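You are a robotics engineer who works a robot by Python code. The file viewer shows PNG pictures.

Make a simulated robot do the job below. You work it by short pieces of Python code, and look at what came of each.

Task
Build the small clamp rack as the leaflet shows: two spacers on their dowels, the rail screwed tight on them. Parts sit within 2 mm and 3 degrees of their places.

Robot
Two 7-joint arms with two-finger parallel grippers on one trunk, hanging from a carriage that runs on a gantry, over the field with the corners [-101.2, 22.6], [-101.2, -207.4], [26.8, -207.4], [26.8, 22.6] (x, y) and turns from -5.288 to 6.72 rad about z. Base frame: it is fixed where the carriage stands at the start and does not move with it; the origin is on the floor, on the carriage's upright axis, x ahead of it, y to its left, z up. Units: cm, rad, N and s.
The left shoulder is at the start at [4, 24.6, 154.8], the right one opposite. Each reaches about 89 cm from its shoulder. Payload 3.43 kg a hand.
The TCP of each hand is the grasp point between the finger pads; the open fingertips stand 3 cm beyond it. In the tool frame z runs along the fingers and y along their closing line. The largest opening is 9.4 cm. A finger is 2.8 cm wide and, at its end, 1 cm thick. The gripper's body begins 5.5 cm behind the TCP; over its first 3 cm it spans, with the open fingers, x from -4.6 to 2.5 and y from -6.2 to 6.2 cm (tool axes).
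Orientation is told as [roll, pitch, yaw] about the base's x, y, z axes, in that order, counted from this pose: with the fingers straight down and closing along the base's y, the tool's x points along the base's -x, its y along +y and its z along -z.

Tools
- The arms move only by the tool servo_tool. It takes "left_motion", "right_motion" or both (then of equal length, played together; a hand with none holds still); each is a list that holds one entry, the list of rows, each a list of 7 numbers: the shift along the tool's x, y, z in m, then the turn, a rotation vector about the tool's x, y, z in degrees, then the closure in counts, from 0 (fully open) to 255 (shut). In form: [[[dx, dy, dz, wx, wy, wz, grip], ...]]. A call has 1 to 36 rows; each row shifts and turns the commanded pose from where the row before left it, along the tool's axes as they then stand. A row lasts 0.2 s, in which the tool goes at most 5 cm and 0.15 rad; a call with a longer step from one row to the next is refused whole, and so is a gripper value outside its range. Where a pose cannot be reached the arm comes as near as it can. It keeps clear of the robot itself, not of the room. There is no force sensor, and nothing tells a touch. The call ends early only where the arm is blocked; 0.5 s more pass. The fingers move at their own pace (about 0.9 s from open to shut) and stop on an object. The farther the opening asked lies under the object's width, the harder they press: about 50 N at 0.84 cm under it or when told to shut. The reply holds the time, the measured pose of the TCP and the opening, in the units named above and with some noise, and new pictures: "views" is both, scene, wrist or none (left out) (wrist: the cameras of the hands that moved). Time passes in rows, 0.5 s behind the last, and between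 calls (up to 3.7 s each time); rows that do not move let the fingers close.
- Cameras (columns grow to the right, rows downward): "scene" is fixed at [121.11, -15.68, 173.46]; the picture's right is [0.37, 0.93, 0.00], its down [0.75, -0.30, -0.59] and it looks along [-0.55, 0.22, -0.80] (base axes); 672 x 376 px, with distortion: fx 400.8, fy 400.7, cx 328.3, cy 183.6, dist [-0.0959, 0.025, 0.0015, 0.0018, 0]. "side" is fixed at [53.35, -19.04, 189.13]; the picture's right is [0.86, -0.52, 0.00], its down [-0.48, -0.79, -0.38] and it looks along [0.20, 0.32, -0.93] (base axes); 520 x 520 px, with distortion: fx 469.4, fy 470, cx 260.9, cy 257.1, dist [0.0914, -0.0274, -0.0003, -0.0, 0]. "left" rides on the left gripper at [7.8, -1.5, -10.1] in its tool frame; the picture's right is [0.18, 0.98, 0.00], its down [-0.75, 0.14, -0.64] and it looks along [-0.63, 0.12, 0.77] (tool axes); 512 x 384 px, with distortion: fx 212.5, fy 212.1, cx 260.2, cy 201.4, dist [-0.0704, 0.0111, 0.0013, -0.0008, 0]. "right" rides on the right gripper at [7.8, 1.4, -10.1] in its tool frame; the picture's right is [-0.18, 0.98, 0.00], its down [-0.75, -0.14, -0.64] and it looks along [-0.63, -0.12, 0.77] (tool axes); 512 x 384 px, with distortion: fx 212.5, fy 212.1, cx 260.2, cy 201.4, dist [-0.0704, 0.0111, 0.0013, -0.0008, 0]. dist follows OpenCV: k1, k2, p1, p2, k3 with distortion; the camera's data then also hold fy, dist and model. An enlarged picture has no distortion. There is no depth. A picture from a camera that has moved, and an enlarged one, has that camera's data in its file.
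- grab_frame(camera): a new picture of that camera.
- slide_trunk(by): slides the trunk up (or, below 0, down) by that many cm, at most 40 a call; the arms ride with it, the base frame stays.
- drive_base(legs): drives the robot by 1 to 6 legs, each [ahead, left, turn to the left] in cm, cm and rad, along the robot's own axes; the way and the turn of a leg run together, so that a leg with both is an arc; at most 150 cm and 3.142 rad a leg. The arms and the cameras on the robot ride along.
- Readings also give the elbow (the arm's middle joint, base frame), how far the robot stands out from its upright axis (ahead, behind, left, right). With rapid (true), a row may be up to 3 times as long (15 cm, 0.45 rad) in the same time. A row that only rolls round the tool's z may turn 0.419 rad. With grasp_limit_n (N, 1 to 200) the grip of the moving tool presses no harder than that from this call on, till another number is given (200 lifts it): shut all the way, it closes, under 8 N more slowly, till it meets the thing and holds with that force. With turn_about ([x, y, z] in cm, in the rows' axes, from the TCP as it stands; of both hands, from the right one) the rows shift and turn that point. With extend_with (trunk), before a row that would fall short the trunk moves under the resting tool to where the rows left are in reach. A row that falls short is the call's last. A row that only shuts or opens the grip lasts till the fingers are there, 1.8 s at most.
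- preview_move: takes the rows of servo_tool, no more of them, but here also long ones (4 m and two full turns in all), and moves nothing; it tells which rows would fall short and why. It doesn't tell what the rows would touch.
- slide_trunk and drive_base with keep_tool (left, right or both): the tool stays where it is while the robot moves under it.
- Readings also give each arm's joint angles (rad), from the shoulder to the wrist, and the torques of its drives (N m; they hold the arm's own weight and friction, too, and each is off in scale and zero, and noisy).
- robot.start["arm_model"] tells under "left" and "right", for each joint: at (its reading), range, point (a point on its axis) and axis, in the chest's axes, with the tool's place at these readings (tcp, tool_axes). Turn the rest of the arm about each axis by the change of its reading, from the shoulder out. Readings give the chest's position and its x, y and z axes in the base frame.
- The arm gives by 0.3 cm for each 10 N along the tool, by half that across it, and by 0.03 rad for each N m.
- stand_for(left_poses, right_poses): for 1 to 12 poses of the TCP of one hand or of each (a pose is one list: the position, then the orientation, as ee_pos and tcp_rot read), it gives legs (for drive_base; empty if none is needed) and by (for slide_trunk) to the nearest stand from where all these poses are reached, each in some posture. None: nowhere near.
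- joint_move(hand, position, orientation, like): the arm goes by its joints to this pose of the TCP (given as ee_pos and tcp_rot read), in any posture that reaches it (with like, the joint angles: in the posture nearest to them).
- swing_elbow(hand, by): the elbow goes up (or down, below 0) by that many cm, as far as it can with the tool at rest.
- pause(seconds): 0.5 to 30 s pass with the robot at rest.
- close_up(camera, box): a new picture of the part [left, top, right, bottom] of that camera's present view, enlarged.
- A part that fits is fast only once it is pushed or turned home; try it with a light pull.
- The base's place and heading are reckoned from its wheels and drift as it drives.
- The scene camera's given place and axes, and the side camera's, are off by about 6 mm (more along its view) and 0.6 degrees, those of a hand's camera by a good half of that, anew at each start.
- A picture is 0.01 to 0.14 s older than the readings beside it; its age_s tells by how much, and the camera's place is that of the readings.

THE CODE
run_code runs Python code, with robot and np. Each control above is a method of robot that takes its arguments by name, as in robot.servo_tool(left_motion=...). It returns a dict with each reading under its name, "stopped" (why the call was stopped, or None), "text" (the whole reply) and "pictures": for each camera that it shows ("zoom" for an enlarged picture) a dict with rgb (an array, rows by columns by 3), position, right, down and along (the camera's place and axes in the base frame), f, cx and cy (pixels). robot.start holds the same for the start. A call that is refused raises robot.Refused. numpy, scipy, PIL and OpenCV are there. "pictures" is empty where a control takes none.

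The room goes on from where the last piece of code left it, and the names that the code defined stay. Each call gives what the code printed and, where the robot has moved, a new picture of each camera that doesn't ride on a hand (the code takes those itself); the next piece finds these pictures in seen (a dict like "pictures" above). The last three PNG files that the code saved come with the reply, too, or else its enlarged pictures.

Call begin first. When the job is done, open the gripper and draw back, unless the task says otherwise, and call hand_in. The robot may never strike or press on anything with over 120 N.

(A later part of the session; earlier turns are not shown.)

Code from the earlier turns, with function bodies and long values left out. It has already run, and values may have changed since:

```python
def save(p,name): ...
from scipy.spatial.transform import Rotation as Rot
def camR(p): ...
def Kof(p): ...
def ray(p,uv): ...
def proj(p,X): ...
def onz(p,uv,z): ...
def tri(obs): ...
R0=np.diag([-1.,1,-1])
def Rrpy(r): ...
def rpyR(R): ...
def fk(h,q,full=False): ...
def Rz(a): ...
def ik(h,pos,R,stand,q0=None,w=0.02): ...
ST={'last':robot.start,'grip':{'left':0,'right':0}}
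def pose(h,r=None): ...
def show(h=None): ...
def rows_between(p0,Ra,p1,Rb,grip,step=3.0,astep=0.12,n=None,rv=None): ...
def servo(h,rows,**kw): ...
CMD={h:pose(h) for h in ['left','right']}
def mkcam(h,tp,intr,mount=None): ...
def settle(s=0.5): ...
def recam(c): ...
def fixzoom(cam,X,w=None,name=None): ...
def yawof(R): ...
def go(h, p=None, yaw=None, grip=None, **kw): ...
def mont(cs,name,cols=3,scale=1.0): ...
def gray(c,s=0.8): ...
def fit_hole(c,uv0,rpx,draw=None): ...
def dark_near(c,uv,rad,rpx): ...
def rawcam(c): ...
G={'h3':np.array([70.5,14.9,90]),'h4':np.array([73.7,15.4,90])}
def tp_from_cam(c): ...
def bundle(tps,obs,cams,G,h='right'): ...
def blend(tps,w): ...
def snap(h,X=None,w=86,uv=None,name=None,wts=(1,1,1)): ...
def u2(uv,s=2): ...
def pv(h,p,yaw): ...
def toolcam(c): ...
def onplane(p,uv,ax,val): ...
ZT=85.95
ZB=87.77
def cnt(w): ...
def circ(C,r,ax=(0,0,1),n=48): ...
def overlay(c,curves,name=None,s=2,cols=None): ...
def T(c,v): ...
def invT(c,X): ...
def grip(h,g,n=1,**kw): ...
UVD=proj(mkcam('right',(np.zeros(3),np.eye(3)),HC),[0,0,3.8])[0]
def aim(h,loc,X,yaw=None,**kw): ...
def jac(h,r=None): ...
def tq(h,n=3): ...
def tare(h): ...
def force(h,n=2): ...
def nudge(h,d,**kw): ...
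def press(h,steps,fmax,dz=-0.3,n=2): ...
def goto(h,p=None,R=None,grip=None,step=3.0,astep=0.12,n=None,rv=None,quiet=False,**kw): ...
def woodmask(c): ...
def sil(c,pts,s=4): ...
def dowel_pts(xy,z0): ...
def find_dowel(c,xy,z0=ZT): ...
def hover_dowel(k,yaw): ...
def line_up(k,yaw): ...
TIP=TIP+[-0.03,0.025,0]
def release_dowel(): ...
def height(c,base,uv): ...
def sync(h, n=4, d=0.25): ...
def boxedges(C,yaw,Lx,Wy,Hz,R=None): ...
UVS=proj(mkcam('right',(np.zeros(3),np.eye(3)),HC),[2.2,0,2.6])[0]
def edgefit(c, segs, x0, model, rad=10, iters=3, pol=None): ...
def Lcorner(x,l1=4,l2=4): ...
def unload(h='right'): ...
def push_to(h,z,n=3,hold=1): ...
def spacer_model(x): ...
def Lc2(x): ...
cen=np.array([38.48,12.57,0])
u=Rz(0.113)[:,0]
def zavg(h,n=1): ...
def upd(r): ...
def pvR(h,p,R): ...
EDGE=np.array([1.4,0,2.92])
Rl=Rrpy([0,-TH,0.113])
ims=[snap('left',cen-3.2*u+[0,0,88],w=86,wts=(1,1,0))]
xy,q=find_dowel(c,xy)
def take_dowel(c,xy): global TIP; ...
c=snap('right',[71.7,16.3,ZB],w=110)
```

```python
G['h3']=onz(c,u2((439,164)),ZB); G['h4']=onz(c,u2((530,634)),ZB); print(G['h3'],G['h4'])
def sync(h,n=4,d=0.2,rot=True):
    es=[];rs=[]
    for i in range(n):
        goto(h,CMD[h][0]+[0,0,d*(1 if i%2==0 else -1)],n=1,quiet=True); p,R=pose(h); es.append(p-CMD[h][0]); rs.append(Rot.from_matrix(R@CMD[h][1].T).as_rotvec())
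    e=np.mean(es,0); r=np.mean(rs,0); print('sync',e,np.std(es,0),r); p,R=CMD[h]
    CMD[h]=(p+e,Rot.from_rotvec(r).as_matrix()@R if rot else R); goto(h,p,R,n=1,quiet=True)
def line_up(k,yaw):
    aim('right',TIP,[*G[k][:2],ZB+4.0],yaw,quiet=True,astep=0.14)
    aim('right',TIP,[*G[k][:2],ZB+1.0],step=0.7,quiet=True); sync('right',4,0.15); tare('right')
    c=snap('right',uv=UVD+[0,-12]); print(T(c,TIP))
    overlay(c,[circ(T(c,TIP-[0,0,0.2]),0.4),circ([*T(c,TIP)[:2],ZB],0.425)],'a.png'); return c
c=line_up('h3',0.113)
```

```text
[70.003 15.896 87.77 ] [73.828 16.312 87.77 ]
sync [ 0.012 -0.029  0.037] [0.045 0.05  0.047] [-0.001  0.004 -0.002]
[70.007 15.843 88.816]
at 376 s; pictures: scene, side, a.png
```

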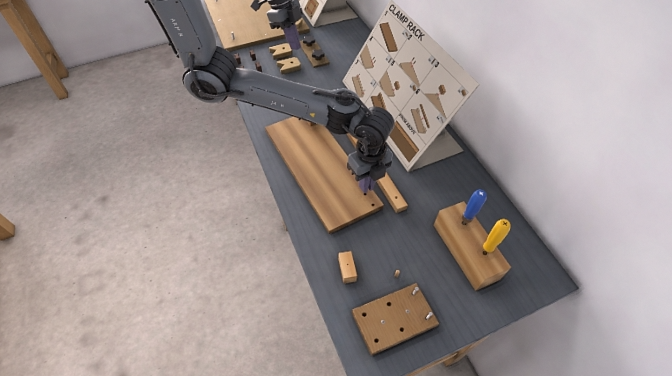

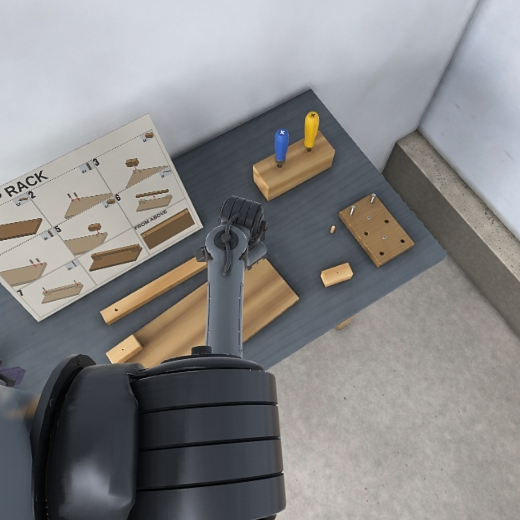

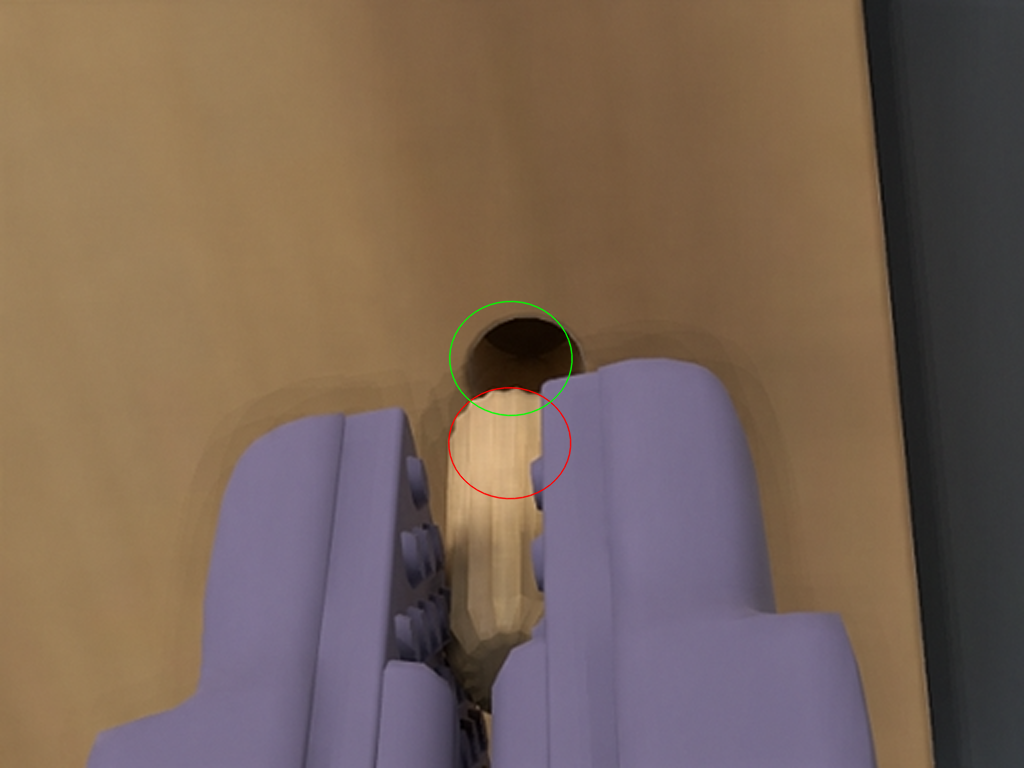

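```python
def correct(c,uv,dz,gain=1.0):
    Xh=onz(c,u2(uv),ZB); d=Xh-T(c,TIP); print(Xh,d)
    nudge('right',[gain*d[0],gain*d[1],dz],n=3,quiet=True); tare('right')
    c=snap('right',uv=UVD+[0,-12]); print(T(c,TIP))
    overlay(c,[circ(T(c,TIP-[0,0,0.2]),0.4),circ([*T(c,TIP)[:2],ZB],0.425)],'a.png'); return c
c=correct(c,(524,373),-0.7,0.85)
```

```text
[70.119 15.93  87.77 ] [ 0.112  0.087 -1.046]
[70.127 15.949 88.132]
at 378 s; pictures: scene, side, a.png
```

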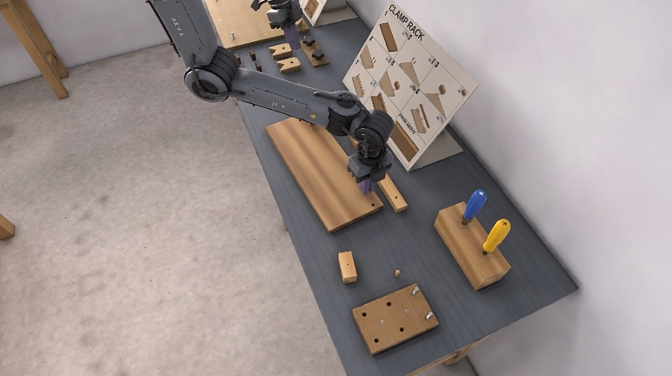

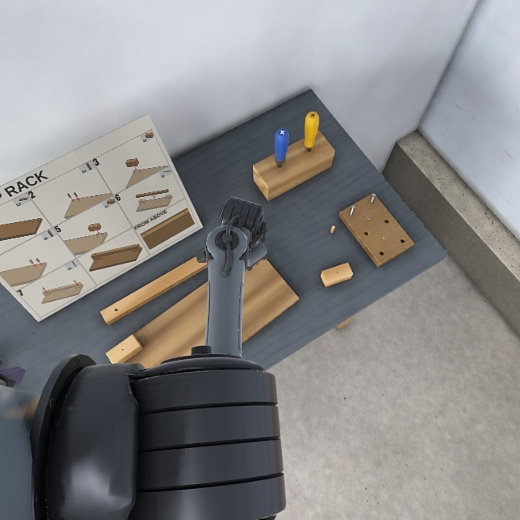

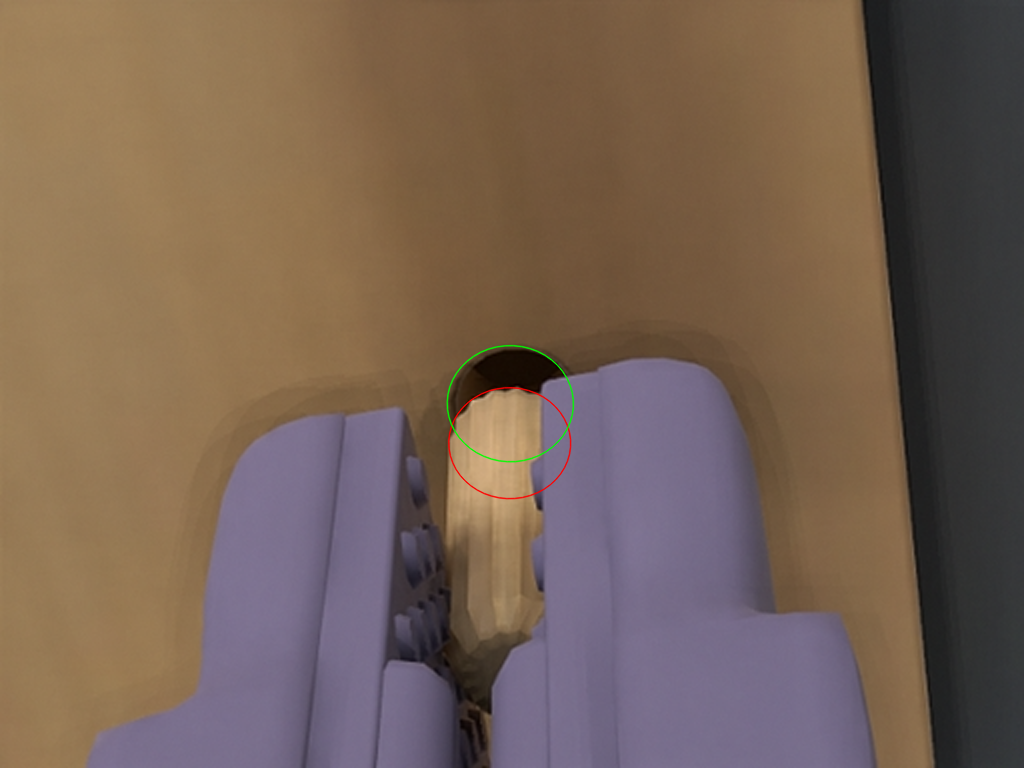

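```python
grip('right',255,1)
press('right',6,14,dz=-0.3,n=1)
c=snap('right',uv=UVD+[0,-12],wts=(1,1,0)); print(T(c,TIP))
overlay(c,[circ(T(c,TIP-[0,0,0.2]),0.4),circ([*T(c,TIP)[:2],ZB],0.425)],'a.png')
release_dowel(); settle()
c=snap('right',[*G['h3'][:2],88.6])
overlay(c,[circ([*G['h3'][:2],ZB],0.425),circ([*G['h3'][:2],ZB+1.8],0.27)],'b.png')
```

```text
right w 0.63
cmd z 92.68 meas [70.22 15.91 92.74] lag 0.06 F [ 1.01  0.82 -1.9  -0.18  0.16  0.01] w 0.63
cmd z 92.38 meas [70.24 16.02 92.49] lag 0.11 F [ 0.36  0.49 -0.01 -0.09  0.07  0.  ] w 0.63
cmd z 92.08 meas [70.22 15.96 92.4 ] lag 0.32 F [ 0.45 -2.72  3.77  0.46  0.19 -0.  ] w 0.62
cmd z 91.78 meas [70.22 15.88 92.17] lag 0.39 F [-0.69 -3.73  7.66  0.28  0.17  0.  ] w 0.62
cmd z 91.48 meas [70.24 15.94 91.99] lag 0.51 F [-1.79 -4.84 11.43  0.05  0.13  0.  ] w 0.62
cmd z 91.18 meas [70.29 15.98 91.79] lag 0.61 F [-2.89 -6.56 15.13  0.29  0.09 -0.  ] w 0.62
[70.098 15.943 86.878]
right w 2.2
at 390 s; pictures: scene, side, a.png, b.png
```

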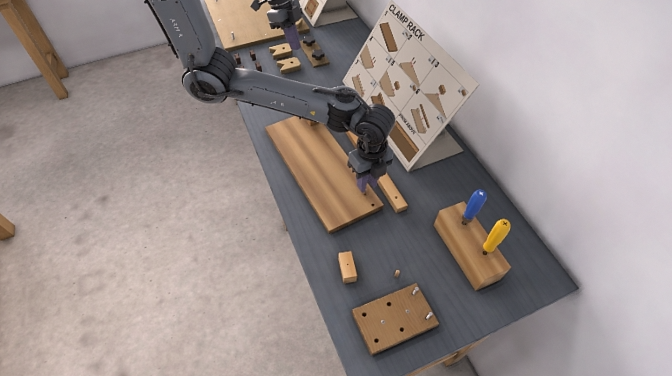

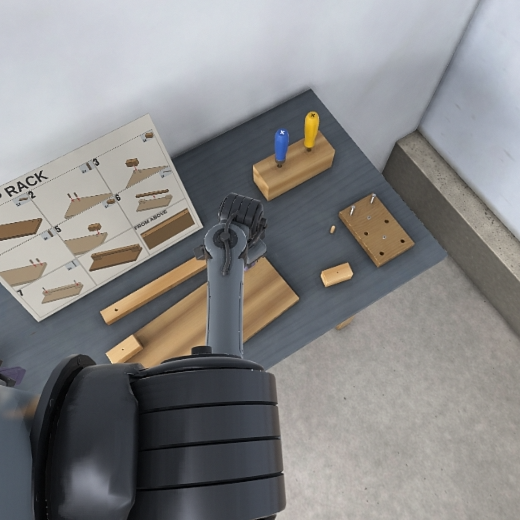

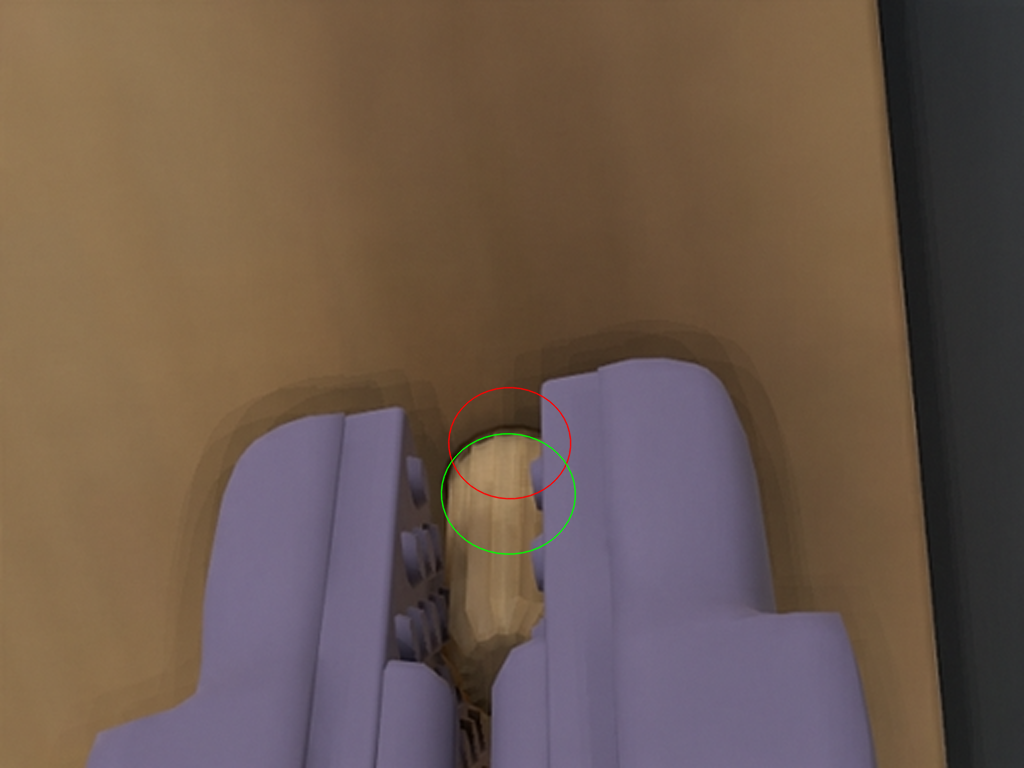

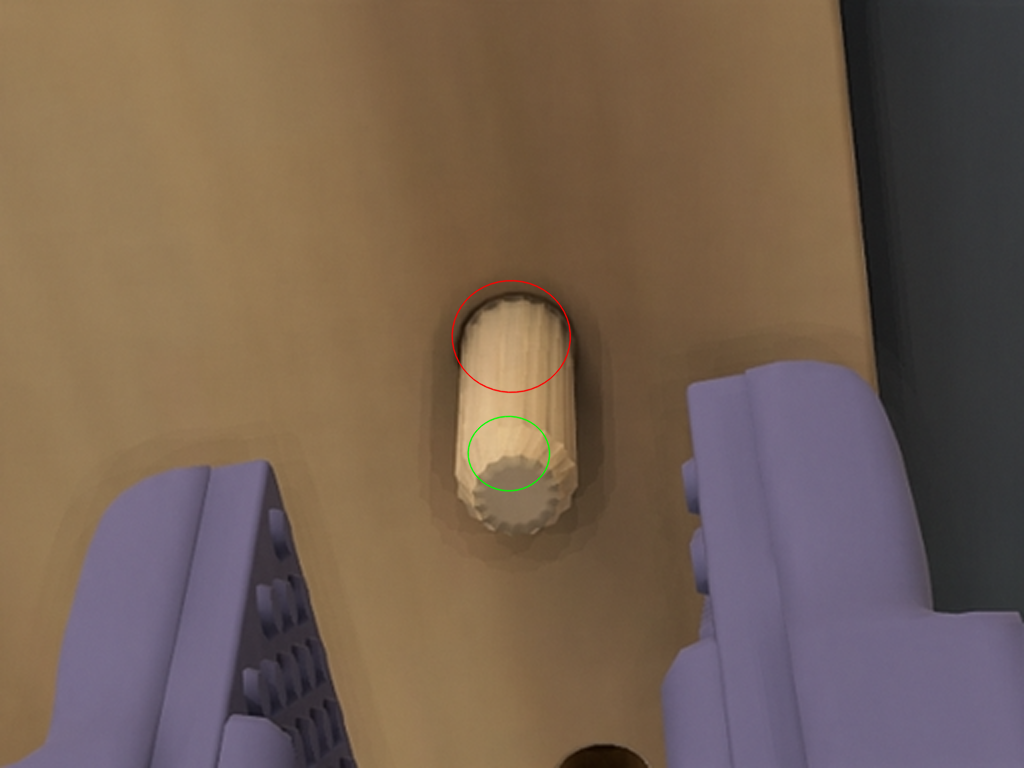

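```python
G['h3']=onz(c,u2((517,348)),ZB); print(G['h3'])
def press_dowel(k):
    grip('right',255,2); go('right',[*G[k][:2],93.5],step=0.4,quiet=True); tare('right')
    press('right',9,33,dz=-0.3,n=1); go('right',[*G[k][:2],94.5],n=6,quiet=True)
press_dowel('h3')
c,xy,d=hover_dowel('d2',0.113)
```

```text
[70.091 15.935 87.77 ]
right w 0.02
cmd z 93.20 meas [70.06 15.94 93.27] lag 0.07 F [ 0.08 -0.04  0.28 -0.08 -0.07  0.02] w 0.02
cmd z 92.90 meas [70.   15.99 92.99] lag 0.09 F [ 1.25  0.79 -1.22 -0.18  0.22  0.  ] w 0.02
cmd z 92.60 meas [70.   15.99 92.97] lag 0.37 F [-1.68 -2.63  5.64  0.36  0.08 -0.01] w 0.02
cmd z 92.30 meas [70.01 16.   92.95] lag 0.65 F [-2.59 -3.97 12.53  0.29  0.42 -0.04] w 0.02
cmd z 92.00 meas [70.09 15.97 92.77] lag 0.77 F [-4.27 -5.92 18.29  0.14  0.26  0.  ] w 0.02
cmd z 91.70 meas [69.98 15.95 92.65] lag 0.95 F [-6.21 -7.47 23.4   0.12  0.11 -0.04] w 0.02
cmd z 91.40 meas [70.   15.96 92.61] lag 1.21 F [-6.88 -8.87 28.44 -0.01  0.23 -0.01] w 0.02
dowel [92.943 13.324] 1.0843222109487722 off [-0.011 -0.136]
dowel [92.894 13.317] 1.0810309860184295 off [-0.011 -0.015] tcp [92.912 13.335 90.919]
at 408 s; pictures: scene, side, a.png
```

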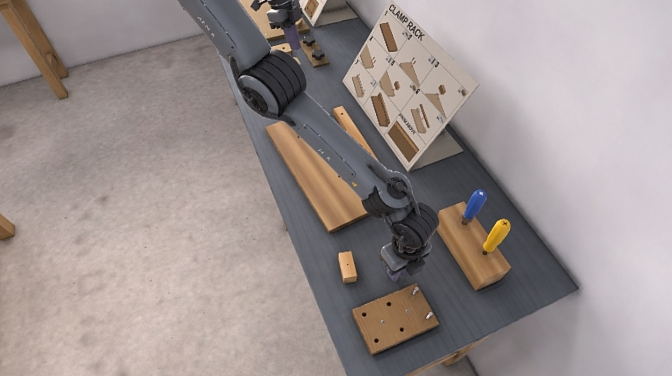

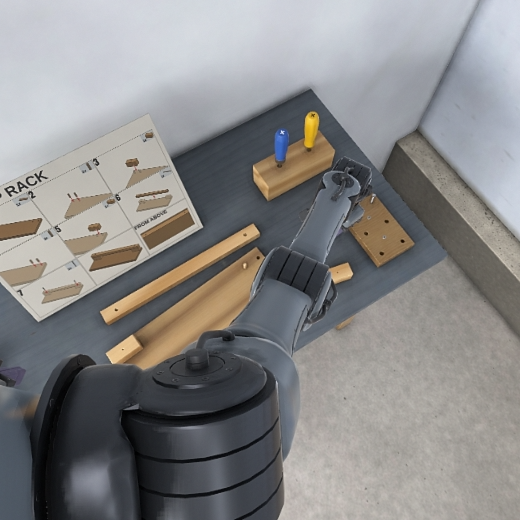

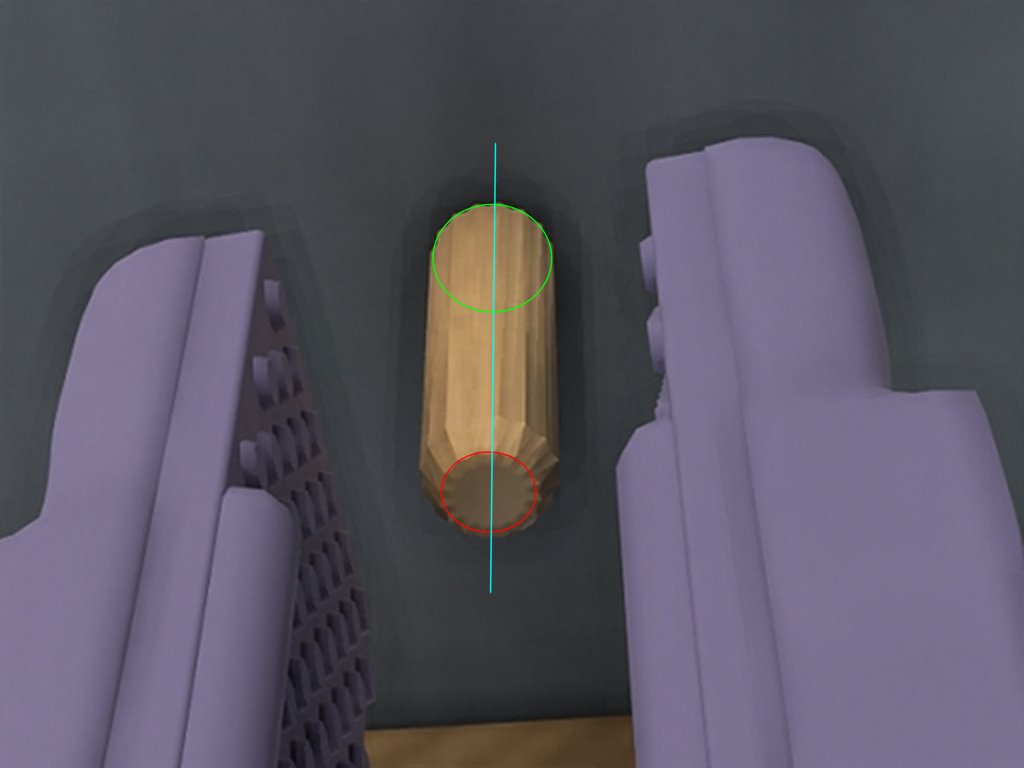

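```python
take_dowel(c,xy); grip('right',255,1)
import shutil; shutil.copy('a.png','b.png')
G['h4']=G['h4']+[0.07,0.04,0]
c=line_up('h4',0.113)
```

```text
right w 0.61
right w 0.61
TIP [0.006 0.    4.969]
right w 0.61
sync [-0.039 -0.061  0.016] [0.047 0.041 0.046] [-0.002  0.004 -0.002]
[73.938 16.376 88.828]
at 421 s; pictures: scene, side, b.png, a.png
```

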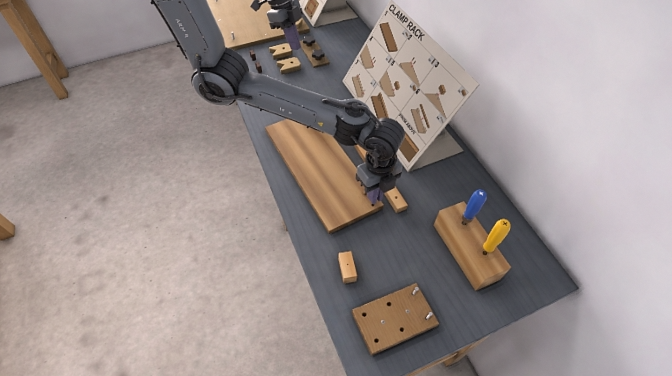

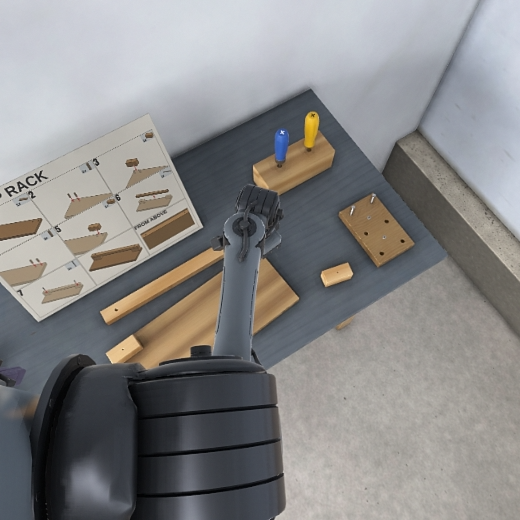

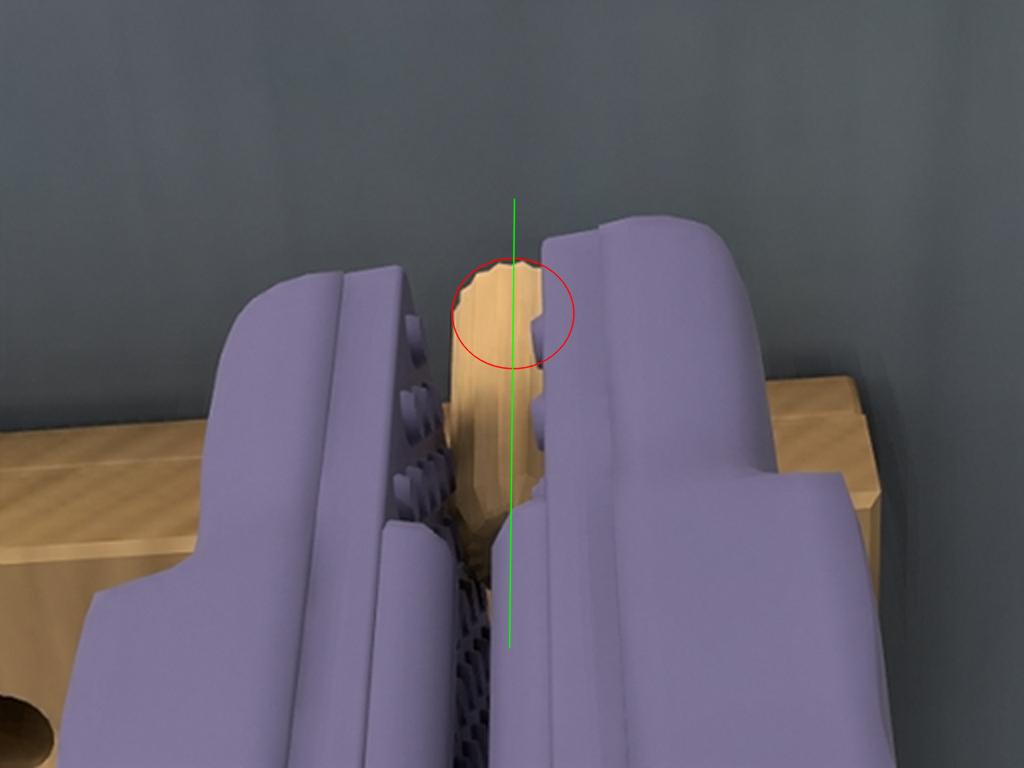

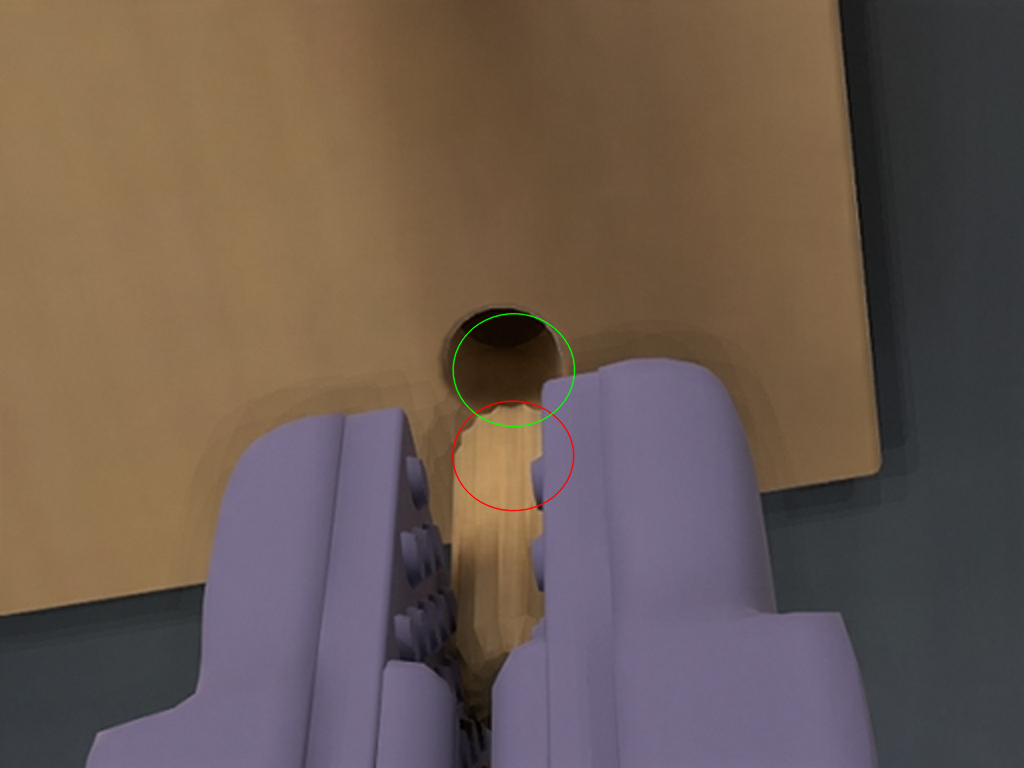

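```python
TIP=TIP+[-0.02,0,0]
c=correct(c,(503,363),-0.7,0.9)
press('right',6,14,dz=-0.3,n=1)
c=snap('right',uv=UVD+[0,-12],wts=(1,1,0)); print(T(c,TIP))
overlay(c,[circ(T(c,TIP-[0,0,0.2]),0.4),circ([*T(c,TIP)[:2],ZB],0.425)],'b.png')
```

```text
[73.877 16.308 87.77 ] [-0.081 -0.07  -1.058]
[73.88  16.293 88.168]
cmd z 92.74 meas [73.81 16.35 92.7 ] lag -0.04 F [-0.85 -0.98  0.33  0.22 -0.15  0.01] w 0.61
cmd z 92.44 meas [73.95 16.29 92.47] lag 0.03 F [ 0.95  0.28 -0.88  0.13  0.15 -0.01] w 0.61
cmd z 92.14 meas [73.88 16.38 92.25] lag 0.11 F [-1.46 -2.35  4.23  0.2  -0.28 -0.01] w 0.61
cmd z 91.84 meas [73.84 16.29 92.05] lag 0.21 F [-0.83 -0.98  5.55  0.12 -0.04 -0.03] w 0.61
cmd z 91.54 meas [73.87 16.35 91.99] lag 0.45 F [-2.07 -2.57 10.16  0.18 -0.1  -0.  ] w 0.61
cmd z 91.24 meas [73.98 16.41 91.57] lag 0.33 F [-0.85 -2.77  9.3   0.21 -0.05  0.02] w 0.61
[73.956 16.369 86.612]
at 431 s; pictures: scene, side, a.png, b.png
```

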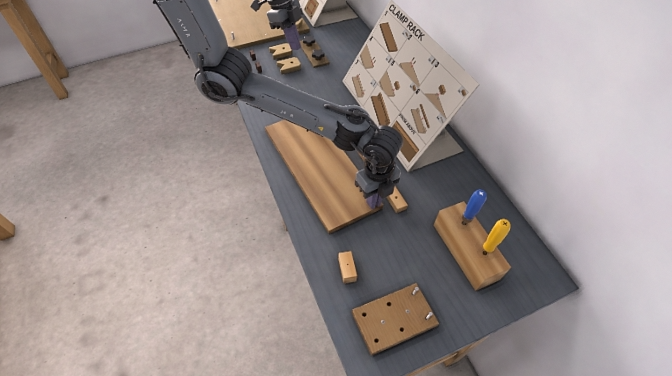

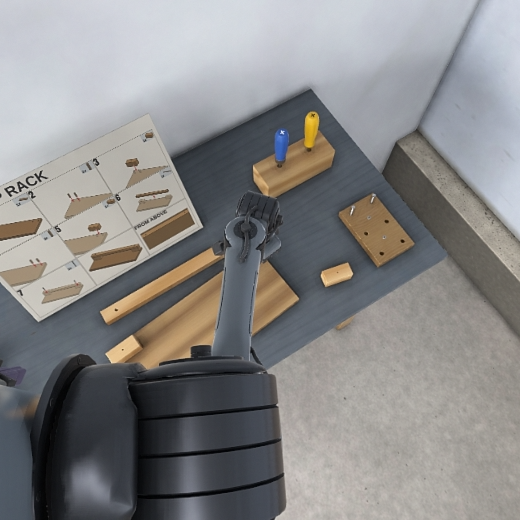

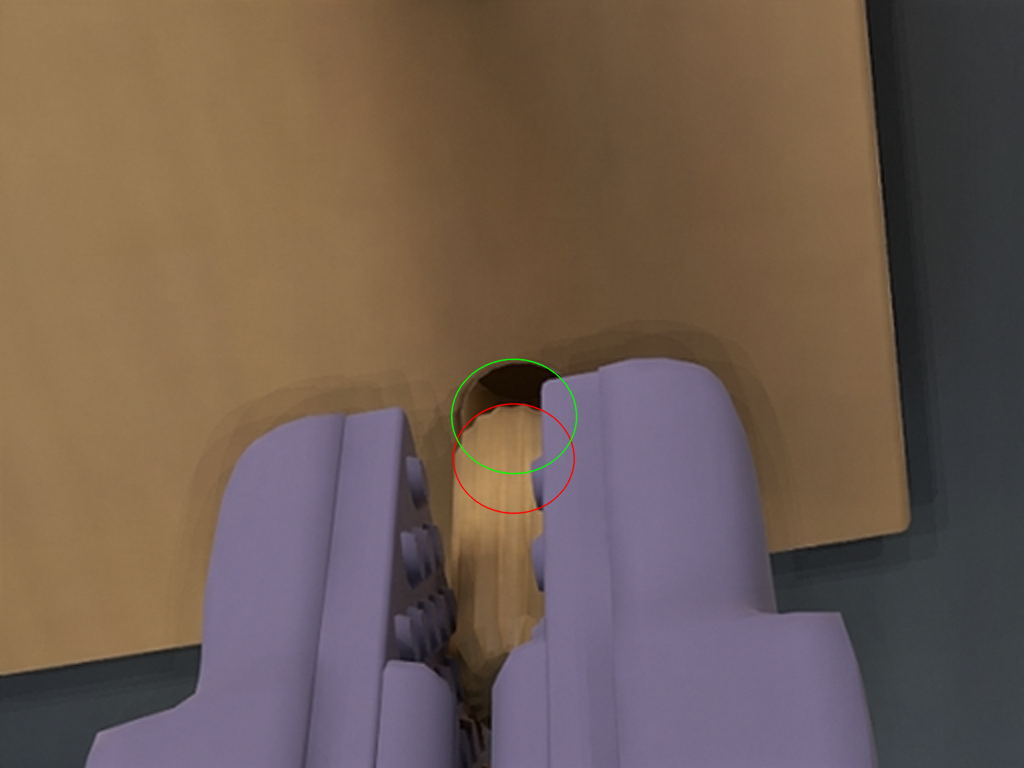

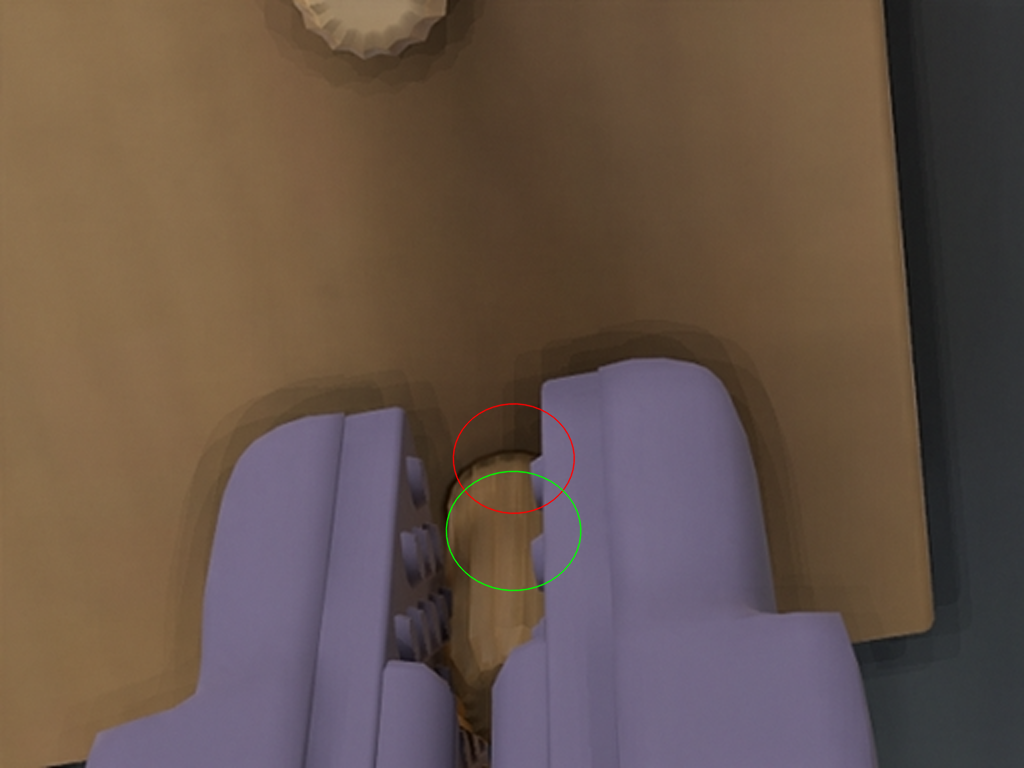

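```python
release_dowel(); G['h4']=np.array([73.87,16.34,ZB])
def press_dowel(k):
    grip('right',255,2); go('right',[*G[k][:2],93.5],step=0.4,quiet=True); tare('right')
    press('right',10,39,dz=-0.3,n=1); go('right',[*G[k][:2],94.5],n=6,quiet=True)
press_dowel('h4'); go('right',[*G['h3'][:2],94.5],quiet=True); press_dowel('h3')
go('right',[72,16.1,95],yaw=1.68,grip=cnt(6),astep=0.14); sync('right'); settle()
ca=snap('right',[72.2,16.4,88.5],w=100)
overlay(ca,[circ([*G['h3'][:2],ZB],0.425),circ([*G['h3'][:2],ZB+1.8],0.27),circ([*G['h4'][:2],ZB],0.425),circ([*G['h4'][:2],ZB+1.8],0.27)],'b.png')
```

```text
right w 2.21
right w 0.01
cmd z 93.20 meas [73.85 16.25 93.29] lag 0.09 F [-0.66 -0.46  1.58  0.13 -0.07  0.01] w 0.01
cmd z 92.90 meas [73.92 16.27 92.95] lag 0.05 F [ 0.03  0.26  0.76 -0.02  0.    0.02] w 0.01
cmd z 92.60 meas [73.85 16.33 92.87] lag 0.27 F [-0.15 -0.45  4.05  0.04  0.11 -0.02] w 0.01
cmd z 92.30 meas [73.95 16.45 92.79] lag 0.49 F [-0.5   0.24 10.99 -0.52  0.24 -0.04] w 0.01
cmd z 92.00 meas [73.96 16.67 92.61] lag 0.61 F [-1.24 -2.13 16.84 -0.24  0.21  0.02] w 0.01
cmd z 91.70 meas [74.04 16.57 92.55] lag 0.85 F [-3.76 -5.14 22.37  0.09  0.07  0.04] w 0.01
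cmd z 91.40 meas [74.07 16.61 92.5 ] lag 1.10 F [-5.39 -5.55 27.56  0.25  0.05  0.03] w 0.01
cmd z 91.10 meas [74.15 16.63 92.55] lag 1.45 F [-2.64 -1.7  29.52 -0.47  0.61 -0.05] w 0.01
right w 0.01
cmd z 93.20 meas [70.02 15.98 93.33] lag 0.13 F [ 0.34  0.23  0.21 -0.16 -0.09  0.01] w 0.01
cmd z 92.90 meas [70.01 15.78 93.02] lag 0.12 F [-0.21 -0.09  0.39 -0.03 -0.12  0.02] w 0.01
cmd z 92.60 meas [70.02 15.97 92.76] lag 0.16 F [ 0.25 -1.    0.84  0.29  0.15  0.06] w 0.01
cmd z 92.30 meas [70.15 15.96 92.59] lag 0.29 F [ 0.62 -1.32  5.82  0.2   0.02  0.04] w 0.01
cmd z 92.00 meas [70.15 16.12 92.56] lag 0.56 F [ 0.23  2.34  8.33 -0.28  0.36 -0.  ] w 0.01
cmd z 91.70 meas [70.2  16.1  92.64] lag 0.94 F [-2.97 -3.98 19.81  0.22  0.14  0.02] w 0.01
cmd z 91.40 meas [70.36 16.23 92.53] lag 1.13 F [ 0.37 -2.94 24.52  0.1   0.94  0.1 ] w 0.01
cmd z 91.10 meas [70.42 16.3  92.59] lag 1.49 F [-1.09 -4.52 31.02  0.04  0.58  0.07] w 0.01
right at [71.96 16.17 95.06] err [-0.04  0.07  0.06] rot err [0.005 0.003 0.006] w 6.0
sync [0.003 0.045 0.117] [0.036 0.057 0.011] [0.006 0.003 0.004]
at 469 s; pictures: scene, side, b.png
```

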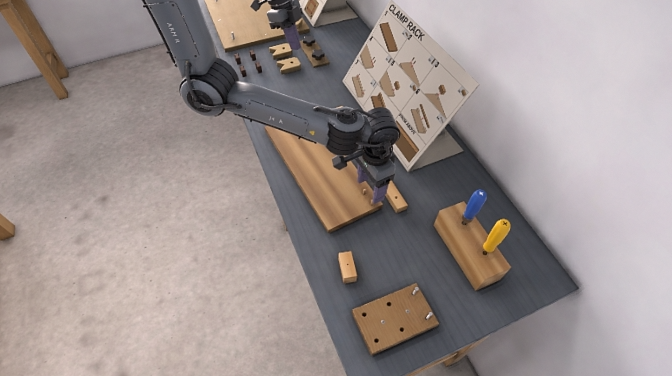

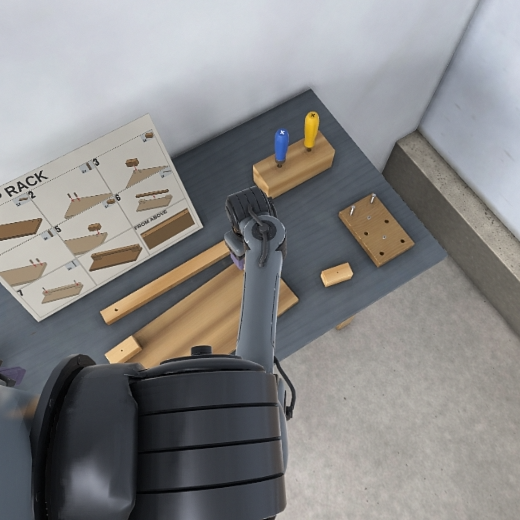

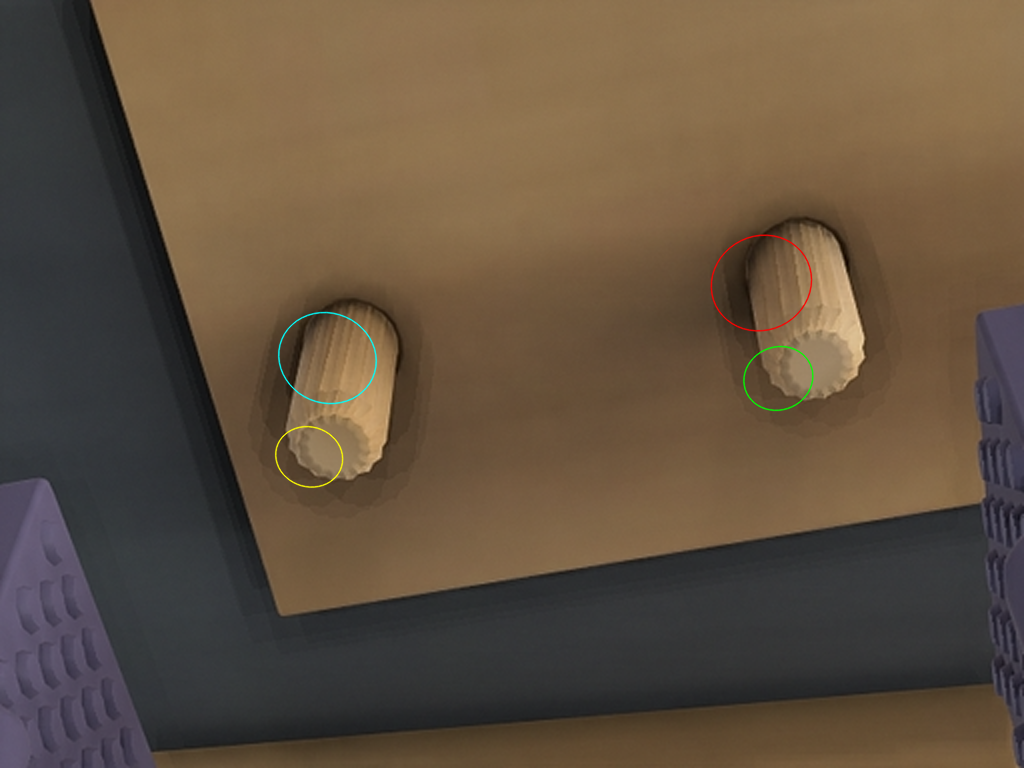

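```python
G['h3']=onz(ca,u2((797,265)),ZB); G['h4']=onz(ca,u2((350,345)),ZB)
print(height(ca,G['h3'],u2((816,364))),height(ca,G['h4'],u2((331,446))))
a3=onz(ca,u2((816,364)),ZB+1.82);a4=onz(ca,u2((331,446)),ZB+1.82); print(a3,a4,np.linalg.norm(a3-a4),np.arctan2(*(a4-a3)[[1,0]]))
def Rcorner(x,l1=4,l2=4):
    C=np.array([x[0],x[1],ZB]);u=Rz(x[2])[:,0];v=Rz(x[2])[:,1]
    return [(C-0.3*u,C-l1*u),(C-0.3*v,C-l2*v)]
C0=onz(ca,u2((280,616)),ZB)
xr,e,n=edgefit(ca,40,[C0[0],C0[1],0.11],lambda x:Rcorner(x,6,5)); print(xr,e,n)
midR=(a3+a4)/2; DR=Rz(xr[2]).T@(midR-[xr[0],xr[1],0]); print(DR)
go('right',[72,16.1,97],quiet=True); go('right',[87.08,3.29,97],np.pi-0.204,grip=cnt(4.3),quiet=True,astep=0.14)
go('right',[87.08,3.29,93.2],step=1.0); sync('right'); settle()
cs=snap('right',[87.5,3.2,88],w=150)
overlay(cs,boxedges([87.08,3.29,89.15],-0.204,6.4,3.0,3.2)+[circ([87.08,3.29,89.15],0.22)],'a.png',cols=[(255,0,0)]*7)
```

```text
[69.801 15.799 89.647] [73.668 16.228 89.63 ]
[69.796 15.827 89.59 ] [73.674 16.249 89.59 ] 3.9013724800966374 0.10840751408275236
[74.687 18.91   0.11 ] 0.2337736230853254 80
[-3.25  -2.531 89.59 ]
right at [87.1   3.21 93.43] err [ 0.02 -0.08  0.23] rot err [-0.003 -0.004 -0.003] w 4.3
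sync [ 0.033 -0.035  0.067] [0.062 0.074 0.022] [-0.003 -0.003 -0.003]
at 477 s; pictures: scene, side, a.png
```

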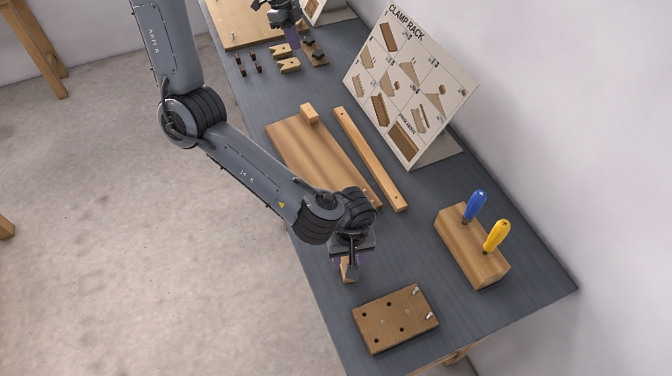

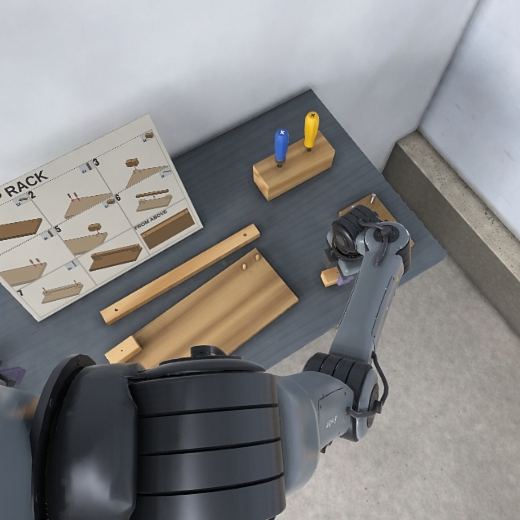

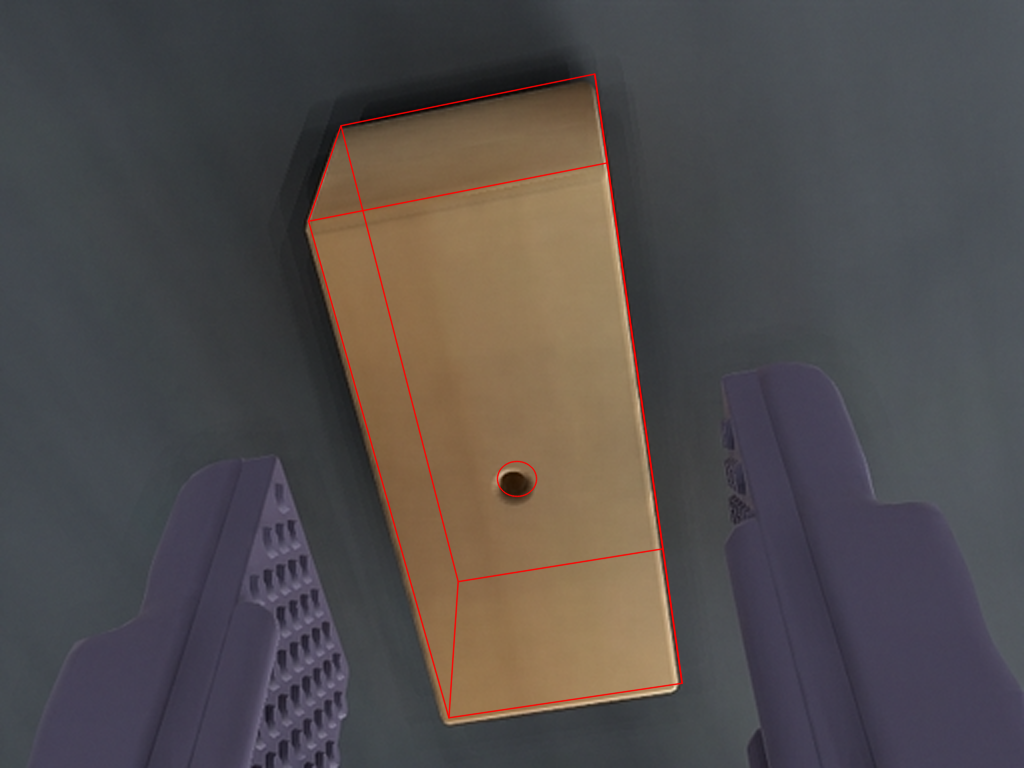

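```python
XA=onz(cs,u2((515,486)),89.15); print(XA)
go('right',[XA[0],XA[1],90.1],step=0.7); settle()
grip('right',255,2,grasp_limit_n=8); grip('right',254,2,grasp_limit_n=50); grip('right',255,1); settle()
c0=snap('right',uv=UVS,w=150); zt=invT(c0,[XA[0],XA[1],89.15]); print(c0['tp'][0],zt)
nudge('right',[0,0,6.5],step=1.0); settle()
c1=snap('right',uv=UVS,w=150)
SP=np.array([zt[0],0.012,zt[2]])
overlay(c1,boxedges(T(c1,SP),0,6.4,3.0,3.2,R=c1['tp'][1]@R0)+[circ(T(c1,SP),0.22)],'a.png',cols=[(255,0,0)]*7)
SPB=SP+[0,0,3.2]
aim('right',SPB,[midR[0],midR[1],ZB+4.6],np.pi+0.11); aim('right',SPB,[midR[0],midR[1],ZB+2.6],step=0.8); sync('right'); settle()
c=snap('right',uv=UVS+[-10,-12],w=190)
x1,e,n=edgefit(c,40,xr,lambda x:Rcorner(x,1.5,6)); print(x1,e,n)
overlay(c,boxedges(T(c,SP),0,6.4,3.0,3.2,R=c['tp'][1]@R0)+[list(s) for s in Rcorner(x1,3,6)],'b.png',cols=[(255,0,0)]*6+[(0,255,0)]*2)
```

```text
[87.     3.342 89.15 ]
right at [86.92  3.19 90.23] err [-0.08  -0.152  0.13 ] rot err [-0.003 -0.004 -0.003] w 4.3
right w 2.94
right w 2.87
right w 2.87
[86.986  3.216 90.149] [-0.012 -0.127  0.999]
right at [86.89  3.28 96.59] err [-0.11  -0.062 -0.01 ] rot err [-0.001 -0.001  0.005] w 2.87
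right at [71.7  15.9  96.54] err [-0.045 -0.151 -0.029] rot err [-0.003  0.004  0.002] w 2.87
right at [71.58 16.07 94.67] err [-0.165  0.019  0.101] rot err [-0.001  0.004  0.002] w 2.87
sync [-0.075 -0.041 -0.041] [0.052 0.037 0.073] [-0.002  0.004  0.002]
[74.659 18.927  0.11 ] 0.20651245892353637 80
at 490 s; pictures: scene, side, a.png, b.png
```

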